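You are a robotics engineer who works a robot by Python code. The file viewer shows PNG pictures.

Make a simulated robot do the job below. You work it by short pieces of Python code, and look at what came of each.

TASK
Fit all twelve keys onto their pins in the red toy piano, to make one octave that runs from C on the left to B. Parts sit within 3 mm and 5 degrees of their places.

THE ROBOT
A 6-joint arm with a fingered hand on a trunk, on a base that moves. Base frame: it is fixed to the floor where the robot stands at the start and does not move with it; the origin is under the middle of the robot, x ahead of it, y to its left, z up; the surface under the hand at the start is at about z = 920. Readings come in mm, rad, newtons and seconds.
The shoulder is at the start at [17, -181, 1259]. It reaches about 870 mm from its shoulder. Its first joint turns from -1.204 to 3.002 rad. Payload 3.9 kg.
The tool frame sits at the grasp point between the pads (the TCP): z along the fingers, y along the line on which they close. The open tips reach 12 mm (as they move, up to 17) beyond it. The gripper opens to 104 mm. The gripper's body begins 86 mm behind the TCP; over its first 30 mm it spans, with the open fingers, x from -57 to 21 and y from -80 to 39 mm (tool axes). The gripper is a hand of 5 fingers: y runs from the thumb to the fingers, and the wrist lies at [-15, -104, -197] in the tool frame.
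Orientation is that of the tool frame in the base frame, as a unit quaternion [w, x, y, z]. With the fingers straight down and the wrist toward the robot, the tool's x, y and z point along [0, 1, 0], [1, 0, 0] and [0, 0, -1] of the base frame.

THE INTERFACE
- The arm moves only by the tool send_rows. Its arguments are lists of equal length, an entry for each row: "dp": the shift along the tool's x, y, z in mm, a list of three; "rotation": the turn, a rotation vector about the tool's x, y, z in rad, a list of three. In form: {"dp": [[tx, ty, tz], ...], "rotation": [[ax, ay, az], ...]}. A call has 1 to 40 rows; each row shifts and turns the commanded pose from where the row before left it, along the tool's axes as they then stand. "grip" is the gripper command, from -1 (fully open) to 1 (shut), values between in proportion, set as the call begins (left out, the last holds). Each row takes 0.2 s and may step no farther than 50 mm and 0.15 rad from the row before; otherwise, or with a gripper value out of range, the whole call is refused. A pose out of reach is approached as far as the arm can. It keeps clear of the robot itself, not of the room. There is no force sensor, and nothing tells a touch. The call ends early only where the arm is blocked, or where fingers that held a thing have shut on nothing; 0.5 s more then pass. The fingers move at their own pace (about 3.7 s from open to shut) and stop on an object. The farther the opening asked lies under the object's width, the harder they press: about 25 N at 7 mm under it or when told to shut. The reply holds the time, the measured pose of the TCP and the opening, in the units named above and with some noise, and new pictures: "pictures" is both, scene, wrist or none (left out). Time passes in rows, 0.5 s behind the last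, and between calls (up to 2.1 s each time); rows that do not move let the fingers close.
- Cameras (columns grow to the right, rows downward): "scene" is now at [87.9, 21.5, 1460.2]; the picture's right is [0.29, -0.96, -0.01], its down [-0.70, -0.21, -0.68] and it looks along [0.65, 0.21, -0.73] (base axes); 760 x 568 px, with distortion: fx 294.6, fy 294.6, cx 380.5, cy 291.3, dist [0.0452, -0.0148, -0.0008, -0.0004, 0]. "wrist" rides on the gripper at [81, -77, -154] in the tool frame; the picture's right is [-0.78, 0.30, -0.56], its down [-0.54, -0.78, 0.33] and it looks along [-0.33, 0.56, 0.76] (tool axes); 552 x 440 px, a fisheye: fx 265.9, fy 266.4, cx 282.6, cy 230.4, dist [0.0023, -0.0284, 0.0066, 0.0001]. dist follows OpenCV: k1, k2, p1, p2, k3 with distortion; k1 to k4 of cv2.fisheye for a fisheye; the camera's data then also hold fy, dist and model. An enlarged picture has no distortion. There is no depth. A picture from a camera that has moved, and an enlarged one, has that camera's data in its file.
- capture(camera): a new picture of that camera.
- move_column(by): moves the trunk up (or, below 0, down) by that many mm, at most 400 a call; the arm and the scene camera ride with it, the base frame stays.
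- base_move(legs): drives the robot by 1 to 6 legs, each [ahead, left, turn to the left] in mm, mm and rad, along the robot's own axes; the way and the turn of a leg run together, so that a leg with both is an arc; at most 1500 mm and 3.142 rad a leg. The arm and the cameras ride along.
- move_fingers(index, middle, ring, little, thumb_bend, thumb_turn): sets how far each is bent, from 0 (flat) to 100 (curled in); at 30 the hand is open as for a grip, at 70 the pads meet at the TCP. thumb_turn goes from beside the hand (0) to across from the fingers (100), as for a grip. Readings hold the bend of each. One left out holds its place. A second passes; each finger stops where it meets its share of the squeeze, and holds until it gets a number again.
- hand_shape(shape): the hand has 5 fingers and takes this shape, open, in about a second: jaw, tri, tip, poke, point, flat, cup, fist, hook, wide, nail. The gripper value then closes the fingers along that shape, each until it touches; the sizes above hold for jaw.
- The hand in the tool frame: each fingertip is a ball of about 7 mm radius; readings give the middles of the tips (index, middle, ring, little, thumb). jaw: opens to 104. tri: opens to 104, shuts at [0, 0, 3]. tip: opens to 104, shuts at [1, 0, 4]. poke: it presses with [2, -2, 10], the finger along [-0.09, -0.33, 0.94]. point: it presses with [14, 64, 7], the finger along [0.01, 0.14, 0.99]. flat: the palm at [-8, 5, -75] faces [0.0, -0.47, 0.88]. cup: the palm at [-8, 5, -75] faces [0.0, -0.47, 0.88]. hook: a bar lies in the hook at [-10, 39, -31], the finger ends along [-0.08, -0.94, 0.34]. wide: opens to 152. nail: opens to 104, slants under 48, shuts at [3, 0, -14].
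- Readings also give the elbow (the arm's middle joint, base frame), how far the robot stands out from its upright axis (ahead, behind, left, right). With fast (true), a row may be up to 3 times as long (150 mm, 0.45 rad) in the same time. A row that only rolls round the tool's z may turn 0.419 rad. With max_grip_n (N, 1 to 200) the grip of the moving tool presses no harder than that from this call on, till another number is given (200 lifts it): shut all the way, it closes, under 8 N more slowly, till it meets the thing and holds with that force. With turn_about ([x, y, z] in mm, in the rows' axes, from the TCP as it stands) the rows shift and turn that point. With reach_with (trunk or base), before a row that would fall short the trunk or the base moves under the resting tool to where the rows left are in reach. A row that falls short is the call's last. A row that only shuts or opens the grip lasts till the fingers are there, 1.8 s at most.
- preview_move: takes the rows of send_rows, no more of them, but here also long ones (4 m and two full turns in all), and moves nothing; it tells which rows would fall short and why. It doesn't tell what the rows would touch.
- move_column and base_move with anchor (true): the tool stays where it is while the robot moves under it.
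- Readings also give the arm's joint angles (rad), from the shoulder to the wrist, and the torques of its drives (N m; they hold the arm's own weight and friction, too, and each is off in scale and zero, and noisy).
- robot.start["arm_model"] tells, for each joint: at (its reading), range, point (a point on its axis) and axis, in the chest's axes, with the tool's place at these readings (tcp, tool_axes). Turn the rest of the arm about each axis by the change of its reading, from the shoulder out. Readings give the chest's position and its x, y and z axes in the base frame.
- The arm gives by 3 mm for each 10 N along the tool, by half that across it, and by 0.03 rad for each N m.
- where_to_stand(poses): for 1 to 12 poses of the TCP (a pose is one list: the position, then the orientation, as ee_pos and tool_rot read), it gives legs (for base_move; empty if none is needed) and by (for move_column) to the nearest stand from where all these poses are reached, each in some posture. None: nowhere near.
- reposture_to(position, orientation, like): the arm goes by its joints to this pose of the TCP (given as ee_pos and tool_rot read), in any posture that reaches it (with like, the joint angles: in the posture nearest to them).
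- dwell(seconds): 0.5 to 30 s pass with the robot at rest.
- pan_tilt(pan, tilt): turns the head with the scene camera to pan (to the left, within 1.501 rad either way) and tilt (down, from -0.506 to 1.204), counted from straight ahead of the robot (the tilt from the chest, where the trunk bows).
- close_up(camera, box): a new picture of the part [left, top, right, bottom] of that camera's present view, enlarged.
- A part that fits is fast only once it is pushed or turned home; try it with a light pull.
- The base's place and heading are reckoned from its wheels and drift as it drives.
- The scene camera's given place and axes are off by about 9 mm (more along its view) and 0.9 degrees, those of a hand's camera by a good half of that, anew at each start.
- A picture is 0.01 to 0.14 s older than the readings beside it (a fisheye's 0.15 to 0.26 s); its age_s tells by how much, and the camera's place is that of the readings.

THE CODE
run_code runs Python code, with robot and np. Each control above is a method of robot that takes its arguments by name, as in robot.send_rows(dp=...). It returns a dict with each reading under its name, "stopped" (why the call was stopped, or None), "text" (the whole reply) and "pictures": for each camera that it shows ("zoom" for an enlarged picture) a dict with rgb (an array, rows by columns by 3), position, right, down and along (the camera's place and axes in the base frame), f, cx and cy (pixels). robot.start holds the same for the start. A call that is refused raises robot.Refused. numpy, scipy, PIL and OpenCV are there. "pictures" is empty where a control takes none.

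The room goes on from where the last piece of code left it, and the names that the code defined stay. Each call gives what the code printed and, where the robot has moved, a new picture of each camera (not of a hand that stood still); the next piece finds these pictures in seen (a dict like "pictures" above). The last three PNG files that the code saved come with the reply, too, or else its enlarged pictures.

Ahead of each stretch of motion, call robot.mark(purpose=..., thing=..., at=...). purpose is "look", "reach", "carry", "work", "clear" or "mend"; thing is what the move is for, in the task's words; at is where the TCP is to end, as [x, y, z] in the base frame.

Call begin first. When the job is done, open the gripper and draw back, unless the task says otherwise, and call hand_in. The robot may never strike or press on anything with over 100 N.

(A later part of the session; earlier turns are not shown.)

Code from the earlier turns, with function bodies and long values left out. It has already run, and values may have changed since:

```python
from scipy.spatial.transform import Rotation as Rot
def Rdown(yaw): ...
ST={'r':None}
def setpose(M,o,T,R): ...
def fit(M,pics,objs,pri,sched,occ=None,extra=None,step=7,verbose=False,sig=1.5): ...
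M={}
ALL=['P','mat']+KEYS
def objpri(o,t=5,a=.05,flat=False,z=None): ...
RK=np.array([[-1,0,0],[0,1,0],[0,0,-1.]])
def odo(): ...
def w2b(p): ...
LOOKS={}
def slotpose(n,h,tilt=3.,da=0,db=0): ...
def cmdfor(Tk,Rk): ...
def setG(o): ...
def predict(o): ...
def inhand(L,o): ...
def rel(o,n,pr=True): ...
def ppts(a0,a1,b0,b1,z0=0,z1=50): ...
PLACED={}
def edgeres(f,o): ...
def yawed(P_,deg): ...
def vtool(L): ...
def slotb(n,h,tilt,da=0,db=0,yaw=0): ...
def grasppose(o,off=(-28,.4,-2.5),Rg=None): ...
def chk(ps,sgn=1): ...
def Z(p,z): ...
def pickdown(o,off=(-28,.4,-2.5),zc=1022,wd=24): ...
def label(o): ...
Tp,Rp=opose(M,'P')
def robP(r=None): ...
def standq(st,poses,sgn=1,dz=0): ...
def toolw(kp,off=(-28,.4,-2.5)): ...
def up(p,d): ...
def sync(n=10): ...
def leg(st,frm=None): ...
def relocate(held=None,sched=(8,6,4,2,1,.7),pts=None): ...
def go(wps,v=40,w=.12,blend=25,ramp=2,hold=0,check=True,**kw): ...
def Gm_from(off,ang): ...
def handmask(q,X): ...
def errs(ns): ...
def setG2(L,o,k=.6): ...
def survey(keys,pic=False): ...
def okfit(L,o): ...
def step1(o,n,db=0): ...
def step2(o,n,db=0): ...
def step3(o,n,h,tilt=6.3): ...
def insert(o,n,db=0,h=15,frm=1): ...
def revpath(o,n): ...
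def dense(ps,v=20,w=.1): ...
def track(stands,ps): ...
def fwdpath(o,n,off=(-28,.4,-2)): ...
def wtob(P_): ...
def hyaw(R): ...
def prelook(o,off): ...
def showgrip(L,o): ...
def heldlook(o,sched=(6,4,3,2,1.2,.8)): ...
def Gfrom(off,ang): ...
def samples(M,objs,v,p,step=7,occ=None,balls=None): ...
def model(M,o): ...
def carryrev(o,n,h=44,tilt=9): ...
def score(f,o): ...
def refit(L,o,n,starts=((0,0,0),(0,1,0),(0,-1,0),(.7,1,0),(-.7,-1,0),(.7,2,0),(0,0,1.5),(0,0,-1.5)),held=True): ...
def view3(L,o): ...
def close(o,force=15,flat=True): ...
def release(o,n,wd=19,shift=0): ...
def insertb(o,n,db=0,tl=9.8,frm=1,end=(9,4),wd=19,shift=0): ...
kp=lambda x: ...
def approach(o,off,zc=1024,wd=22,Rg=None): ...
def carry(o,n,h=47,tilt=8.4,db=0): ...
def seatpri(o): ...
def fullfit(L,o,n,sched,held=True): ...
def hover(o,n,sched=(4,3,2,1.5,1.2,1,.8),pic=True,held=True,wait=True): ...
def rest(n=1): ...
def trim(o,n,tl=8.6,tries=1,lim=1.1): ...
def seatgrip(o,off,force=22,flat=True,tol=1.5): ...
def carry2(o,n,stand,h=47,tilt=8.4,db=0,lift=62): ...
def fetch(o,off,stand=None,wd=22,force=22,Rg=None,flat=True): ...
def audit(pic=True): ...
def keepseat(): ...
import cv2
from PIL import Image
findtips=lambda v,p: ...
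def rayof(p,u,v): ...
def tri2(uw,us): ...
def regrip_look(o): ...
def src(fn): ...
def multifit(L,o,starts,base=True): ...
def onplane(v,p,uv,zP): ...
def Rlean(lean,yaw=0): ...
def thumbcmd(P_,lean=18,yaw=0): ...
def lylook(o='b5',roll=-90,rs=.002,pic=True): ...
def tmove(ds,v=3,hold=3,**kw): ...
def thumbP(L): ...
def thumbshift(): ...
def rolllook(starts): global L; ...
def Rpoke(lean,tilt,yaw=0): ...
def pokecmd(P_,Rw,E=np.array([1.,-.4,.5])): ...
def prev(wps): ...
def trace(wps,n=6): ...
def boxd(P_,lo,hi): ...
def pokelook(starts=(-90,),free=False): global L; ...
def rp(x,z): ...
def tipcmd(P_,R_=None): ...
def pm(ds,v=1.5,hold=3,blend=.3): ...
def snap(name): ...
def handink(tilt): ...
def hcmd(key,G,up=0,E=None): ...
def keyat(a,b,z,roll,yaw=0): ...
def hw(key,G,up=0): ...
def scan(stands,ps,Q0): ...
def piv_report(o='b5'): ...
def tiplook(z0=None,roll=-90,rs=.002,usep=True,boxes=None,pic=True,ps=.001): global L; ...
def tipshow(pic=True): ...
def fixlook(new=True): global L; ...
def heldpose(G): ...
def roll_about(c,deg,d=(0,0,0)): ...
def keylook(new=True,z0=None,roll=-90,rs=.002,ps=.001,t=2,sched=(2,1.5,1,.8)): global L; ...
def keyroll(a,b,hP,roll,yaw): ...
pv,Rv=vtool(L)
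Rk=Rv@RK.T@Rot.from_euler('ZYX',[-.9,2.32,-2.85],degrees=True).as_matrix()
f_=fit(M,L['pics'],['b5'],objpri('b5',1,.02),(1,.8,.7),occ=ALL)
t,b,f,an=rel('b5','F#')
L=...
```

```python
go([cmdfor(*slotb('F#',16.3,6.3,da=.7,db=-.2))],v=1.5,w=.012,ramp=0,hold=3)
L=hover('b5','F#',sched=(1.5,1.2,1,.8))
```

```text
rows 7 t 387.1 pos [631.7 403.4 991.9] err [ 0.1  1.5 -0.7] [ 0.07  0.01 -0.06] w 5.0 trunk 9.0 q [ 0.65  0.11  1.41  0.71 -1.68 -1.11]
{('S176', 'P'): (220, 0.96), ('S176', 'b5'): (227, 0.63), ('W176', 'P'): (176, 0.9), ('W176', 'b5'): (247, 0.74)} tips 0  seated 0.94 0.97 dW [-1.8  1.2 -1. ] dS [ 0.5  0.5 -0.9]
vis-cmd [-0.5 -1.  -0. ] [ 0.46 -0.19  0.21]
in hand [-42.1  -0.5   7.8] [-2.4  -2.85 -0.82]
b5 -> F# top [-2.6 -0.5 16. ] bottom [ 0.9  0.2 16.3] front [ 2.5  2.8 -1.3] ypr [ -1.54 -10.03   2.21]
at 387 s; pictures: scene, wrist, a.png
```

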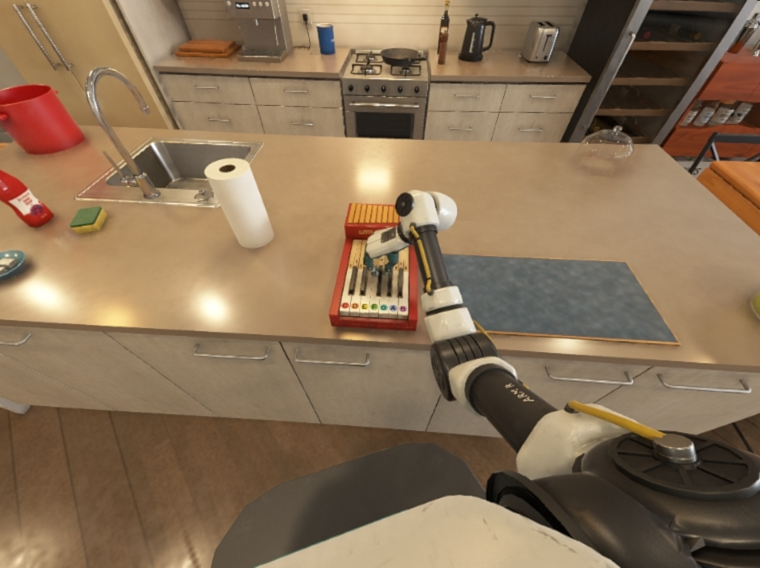

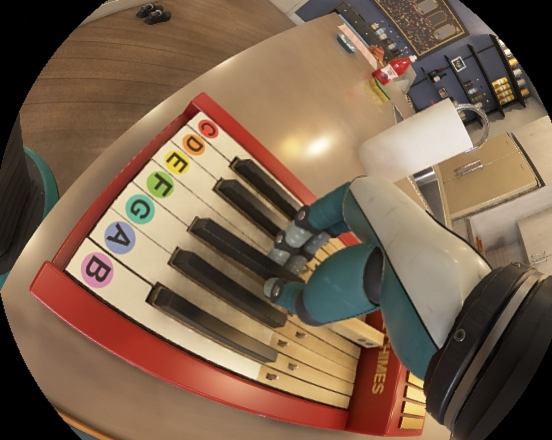

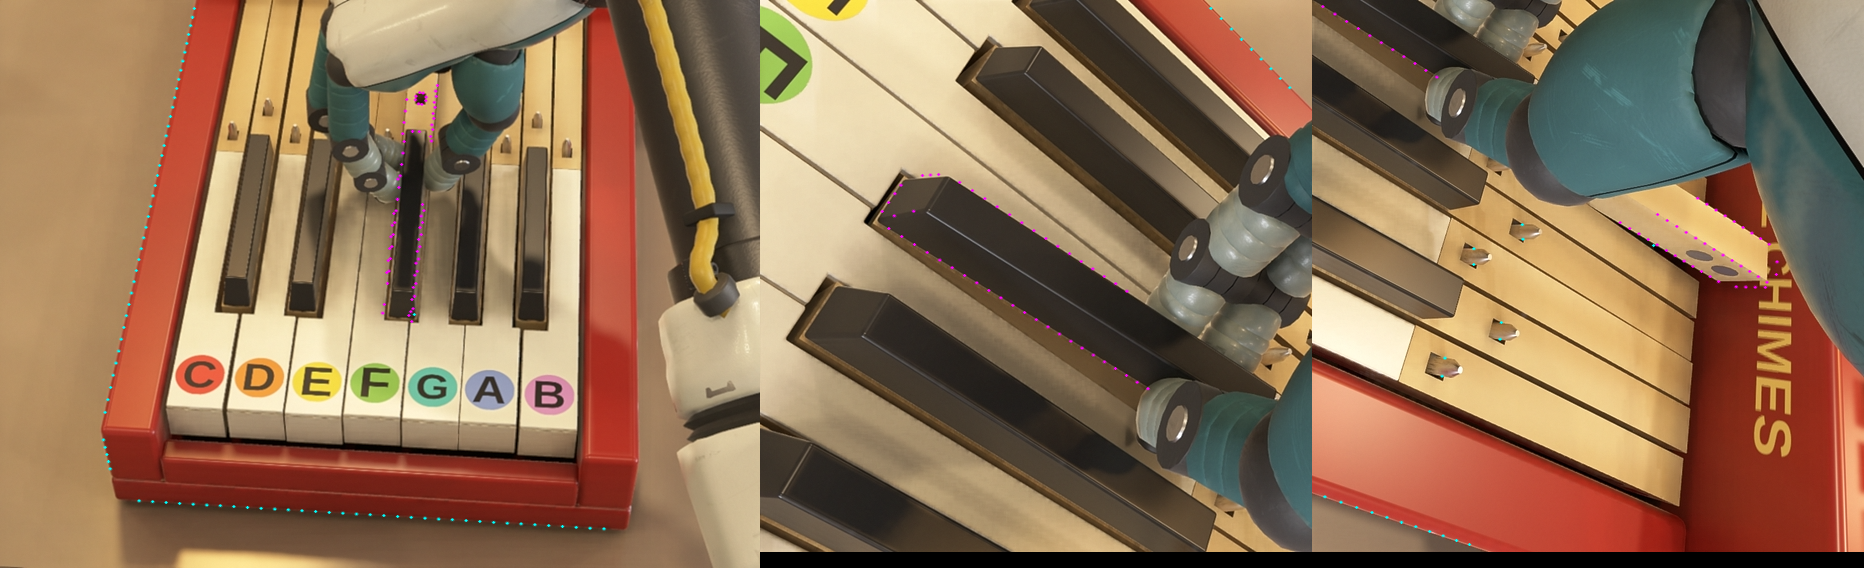

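```python
for tl0 in (7,8,9):
    setpose(M,'b5',*slotb('F#',16.5,tl0,da=.7,db=-.3))
    pk=objpri('b5',1.5,.03); pk['b5.y']=(None,.15); pk['b5.yaw']=(None,.0006); pk['b5.rol']=(0,.004)
    f_=fit(M,L['pics'],['b5'],pk,(1.2,1,.8,.7),occ=ALL); print(f_['st']); rel('b5','F#')
print(ST['r']['joint torques'],LOOKS[173]['r']['joint torques'],LOOKS[175]['r']['joint torques'])
for k in ('b3','G','F'): rel(k,PLACED[k])
```

```text
{('S176', 'b5'): (198, 0.67), ('W176', 'b5'): (262, 0.78)}
b5 -> F# top [-2.7 -0.6 16.3] bottom [-0.2 -0.6 16.5] front [ 0.7 -0.6  3.5] ypr [-0.   -7.35 -0.01]
{('S176', 'b5'): (202, 0.66), ('W176', 'b5'): (264, 0.76)}
b5 -> F# top [-2.7 -0.5 16.3] bottom [-0.2 -0.5 16.4] front [ 0.7 -0.5  3.5] ypr [-0.   -7.35  0.01]
{('S176', 'b5'): (206, 0.65), ('W176', 'b5'): (265, 0.75)}
b5 -> F# top [-2.7 -0.5 16.2] bottom [-0.1 -0.5 16.4] front [ 0.7 -0.5  3.4] ypr [-0.   -7.35  0.03]
[23.62, 2.72, 0.42, 7.73, -0.25, 0.46, -0.12] [23.52, 1.17, 0.39, 8.31, 0.07, 0.81, -0.14] [22.72, 1.08, 0.38, 8.0, -0.07, 0.55, -0.08]
b3 -> G# top [-0.7 -0.1  0.5] bottom [-0.7 -0.3  0.5] front [-0.7 -0.2  0.5] ypr [-0.06  0.   -0.48]
G -> G top [-0.2 -0.1  0.5] bottom [-0.2 -0.7  0.5] front [-0.2 -0.9  0.5] ypr [ 0.08 -0.01 -1.81]
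F -> F top [ 0.2 -0.3  0.5] bottom [ 0.2 -0.6  0.5] front [ 0.2 -0.8  0.5] ypr [ 0.07 -0.01 -0.91]
at 387 s; pictures: none, as the robot has not moved
```

```python
L=release('b5','F#',wd=14.5,shift=1.0)
```

```text
w 14.5 None [[9.0, 13.5, 4.2], [-7.3, 14.2, 4.7], [1.0, -15.3, 3.1]]
{('S177', 'b5'): (130, 1.0), ('W177', 'b5'): (133, 1.0), ('S177', 'P'): (228, 0.94), ('W177', 'P'): (174, 0.83)} tips 0  seated 0.95 0.96 dW [-1.7  0.7 -2. ] dS [ 0.5  0.5 -0.7]
b5 -> F# top [-0.5  0.2  0.1] bottom [-0.4  0.2  0.1] front [-0.4  0.  -0.2] ypr [ 0.09 -0.16 -0.01]
at 389 s; pictures: scene, wrist, a.png
```

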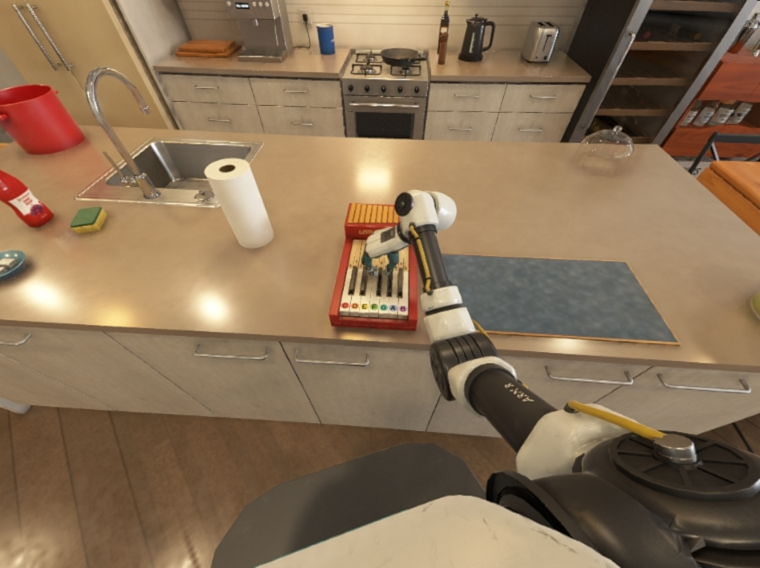

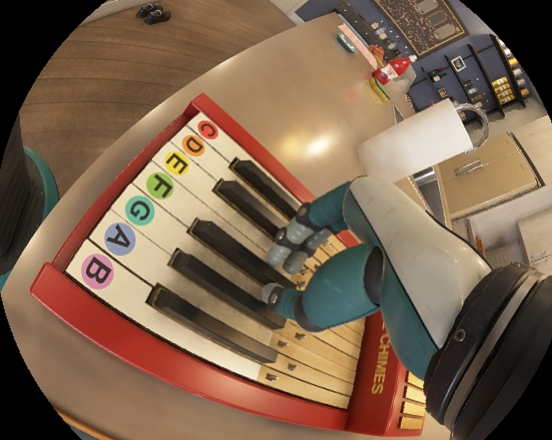

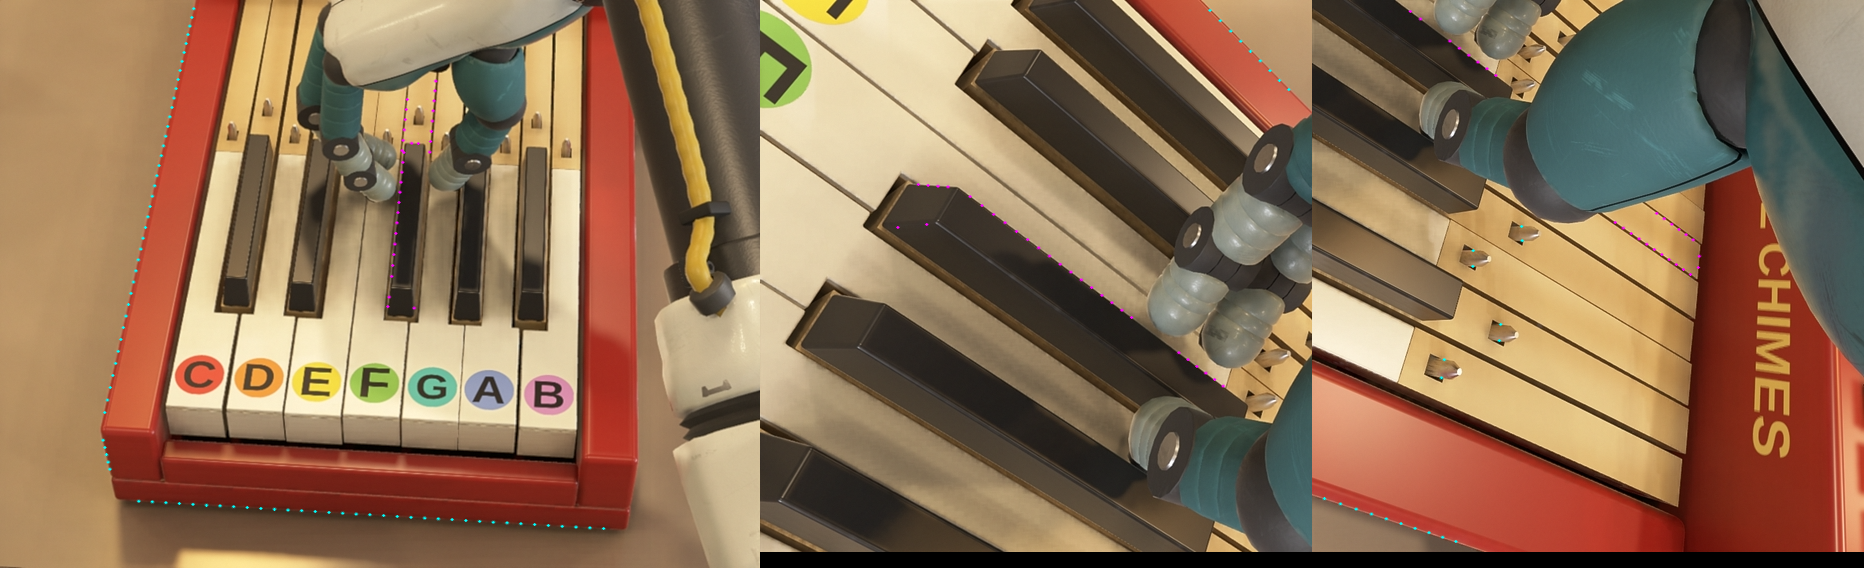

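```python
setpose(M,'b5',*slotb('F#',.5,0))
p0,R0=ST['cmd']; A=odo()[0].T@Rp; pe=p0+A@[-40,-240,115]
robot.mark(purpose='clear',thing=label('b5'),at=pe.tolist())
go([(p0+[0,0,28],R0)],v=12,ramp=1)
go([(p0+A@[-3,-8,70],R0),(pe,Rdown(75))],v=24,w=.08,blend=[25],ramp=2,hold=3,grip=-1)
print(ST['r']['grip_width'])
La=audit()
print()
# free fit of every key, without the seated priors
for k in sorted(PLACED,key=lambda k:-M['b'+PLACED[k]]):
    f_=fit(M,La['pics'],[k],objpri(k,1.5,.02),(1.2,1,.8),occ=ALL); rel(k,PLACED[k])
z1=robot.close_up(camera='scene',box=[320,235,435,335])['pictures']['zoom']
z2=robot.close_up(camera='wrist',box=[130,20,370,200])['pictures']['zoom']
Image.fromarray(cv2.resize(z1['rgb'],None,fx=1.6,fy=1.6,interpolation=cv2.INTER_CUBIC)).save('f1.png'); Image.fromarray(cv2.resize(z2['rgb'],None,fx=1.6,fy=1.6,interpolation=cv2.INTER_CUBIC)).save('f2.png')
```

```text
rows 4 t 390.6 pos [ 630.8  403.3 1021.2] err [-0.9  0.4  0.6] [ 0.07  0.01 -0.06] w 15.1 trunk 9.0 q [ 0.68  0.11  1.46  0.72 -1.74 -1.06]
rows 17 t 394.1 pos [ 555.5  170.5 1108.3] err [-1.5 -0.8  0.7] [0.13 0.1  0.07] w 97.3 trunk 9.0 q [ 0.51  0.91  1.7   1.5  -1.73 -0.78]
97.3
C [-0.2  0.2  0.5] [-0.1 -0.  -0.2] (336, 1.0) | C# [0.2 0.2 0.5] [ 0.2 -0.   0.2] (181, 0.69) | D [-0.   0.3  0.5] [ 0.2 -0.  -0.4] (400, 0.99) | D# [-0.4 -0.2  0.5] [-0.   0.   0.5] (192, 0.97) | E [-0.4 -0.3  0.5] [ 0.  -0.  -0.6] (417, 0.99) | F [ 0.5 -0.4  0.5] [ 0.1  0.  -0.3] (362, 0.84) | F# [-0.2  0.1  0.5] [ 0.   0.  -0.1] (195, 0.98) | G [ 0.2 -0.1  0.5] [ 0.2 -0.  -0.1] (395, 0.99) | G# [-0.3  0.   0.5] [0.1 0.  0.8] (360, 0.94) | A [0.4 0.  0.5] [ 0. -0.  0.] (475, 1.0) | A# [ 0.2 -0.2  0.5] [ 0.1 -0.  -0.7] (366, 0.87) | B [-0.3 -0.5  0.5] [-0.  0. -2.] (622, 0.99) | 

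C -> C top [0.  0.3 0.3] bottom [0.  0.1 0.3] front [0.  0.4 0.1] ypr [-0.14 -0.07 -0.58]
b2 -> C# top [0.4 0.1 0.4] bottom [0.4 0.6 0.4] front [ 0.4 -0.2  0.2] ypr [ 0.47 -0.12  1.31]
D -> D top [ 0.5  0.4 -0. ] bottom [ 0.5  0.1 -0. ] front [ 0.5 -0.3 -0.2] ypr [ 0.2  -0.11 -0.8 ]
b1 -> D# top [-0.6 -0.2  0.3] bottom [-0.5  0.4  0.3] front [-0.5  0.6  0.1] ypr [-0.13 -0.14  1.52]
E -> E top [ 0.6 -0.2 -0.6] bottom [ 0.6 -0.8 -0.6] front [ 0.6 -0.7 -0.8] ypr [-0.01 -0.1  -1.74]
F -> F top [ 1.  -0.4  0.1] bottom [ 1.  -0.6  0.1] front [ 1.  -0.6 -0.2] ypr [ 0.   -0.1  -0.51]
b5 -> F# top [-0.1  0.1  0.1] bottom [-0.  -0.   0.1] front [-0.  -0.1 -0.1] ypr [ 0.03 -0.11 -0.4 ]
G -> G top [ 0.9 -0.  -0.3] bottom [ 0.9 -0.1 -0.3] front [ 0.9 -0.5 -0.5] ypr [ 0.18 -0.1  -0.17]
b3 -> G# top [-0.3 -0.   0. ] bottom [-0.3  0.2  0. ] front [-0.3  0.  -0.2] ypr [ 0.12 -0.12  0.7 ]
A -> A top [ 1.6  0.1 -0.8] bottom [ 1.7  0.1 -0.8] front [ 1.7  0.  -1.2] ypr [ 0.02 -0.18  0.03]
b4 -> A# top [ 0.7 -0.2  0.9] bottom [ 0.7 -0.5  0.9] front [ 0.7 -0.6  0.8] ypr [ 0.09 -0.06 -0.83]
B -> B top [-0.3 -0.5  0.5] bottom [-0.3 -1.3  0.5] front [-0.3 -1.2  0.6] ypr [-0.02  0.04 -2.27]
at 396 s; pictures: scene, wrist, f1.png, f2.png
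```

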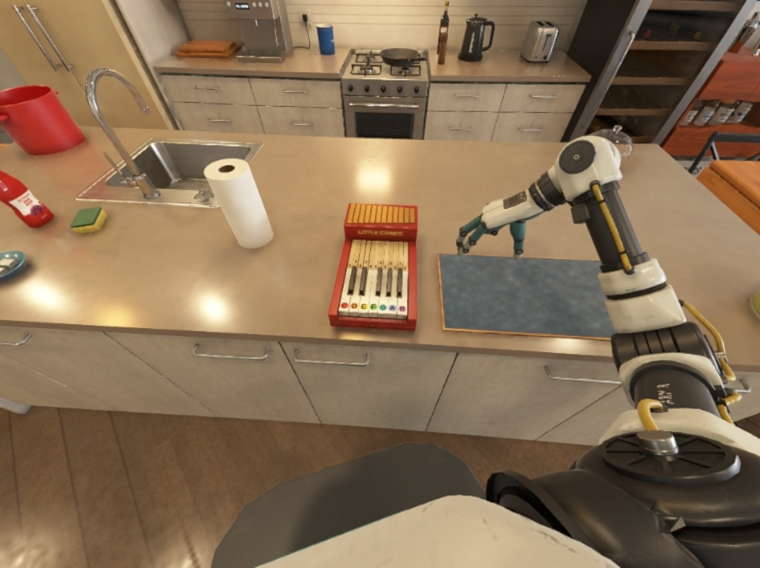

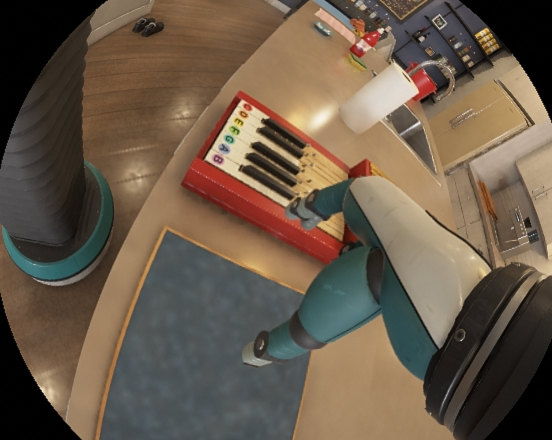

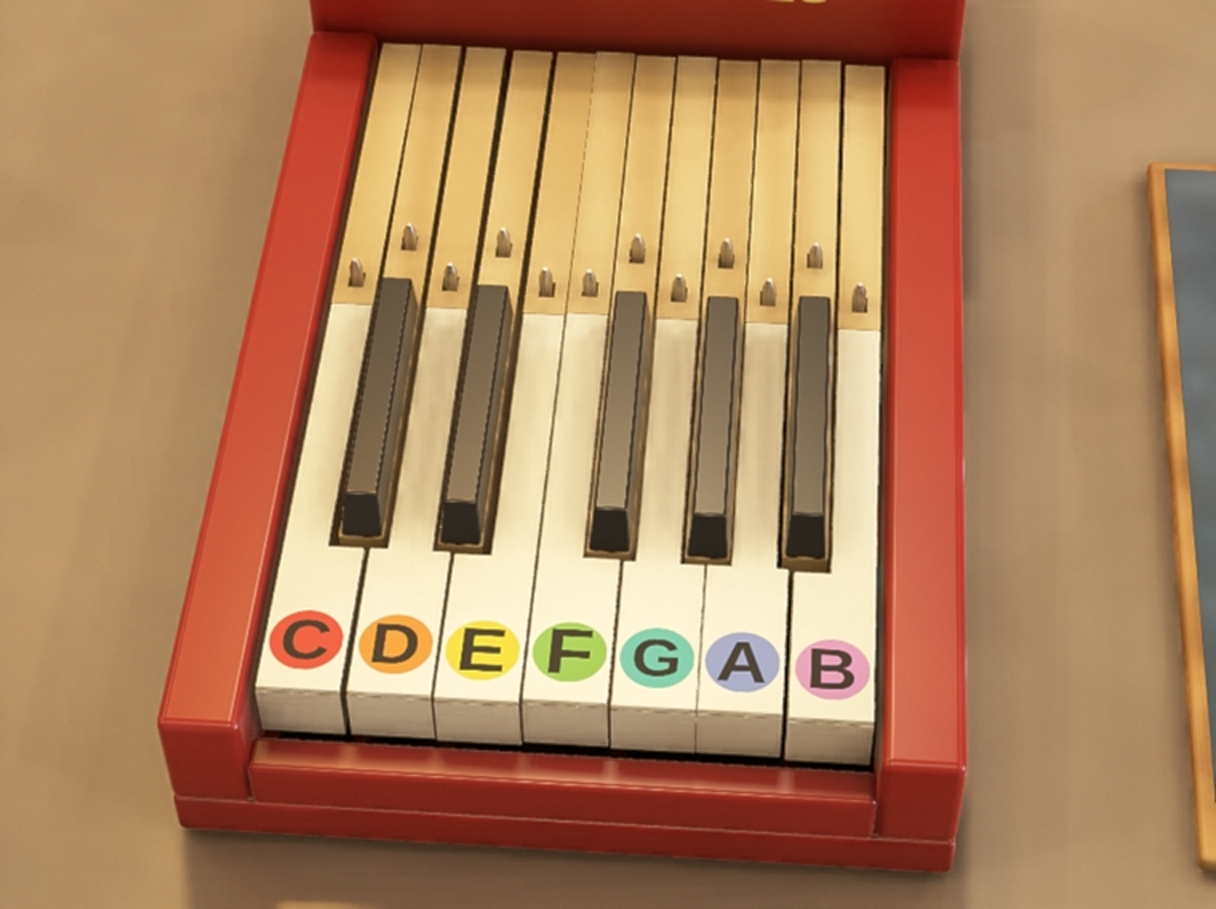

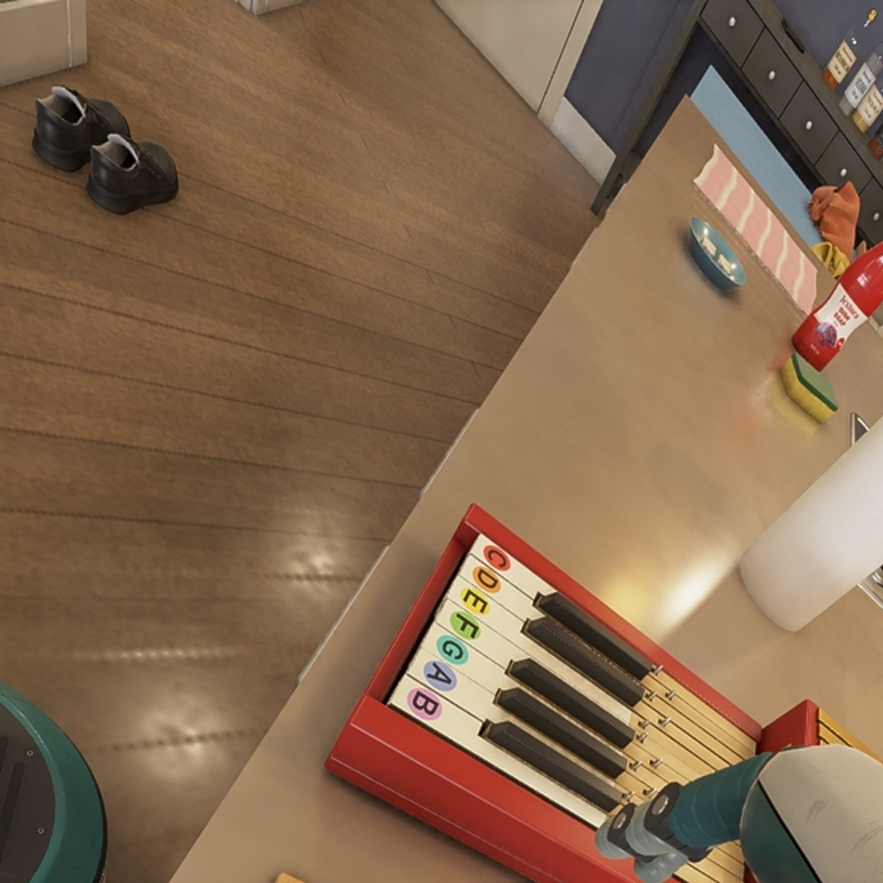

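Request:
hand_in()

```text
Handed in.
```

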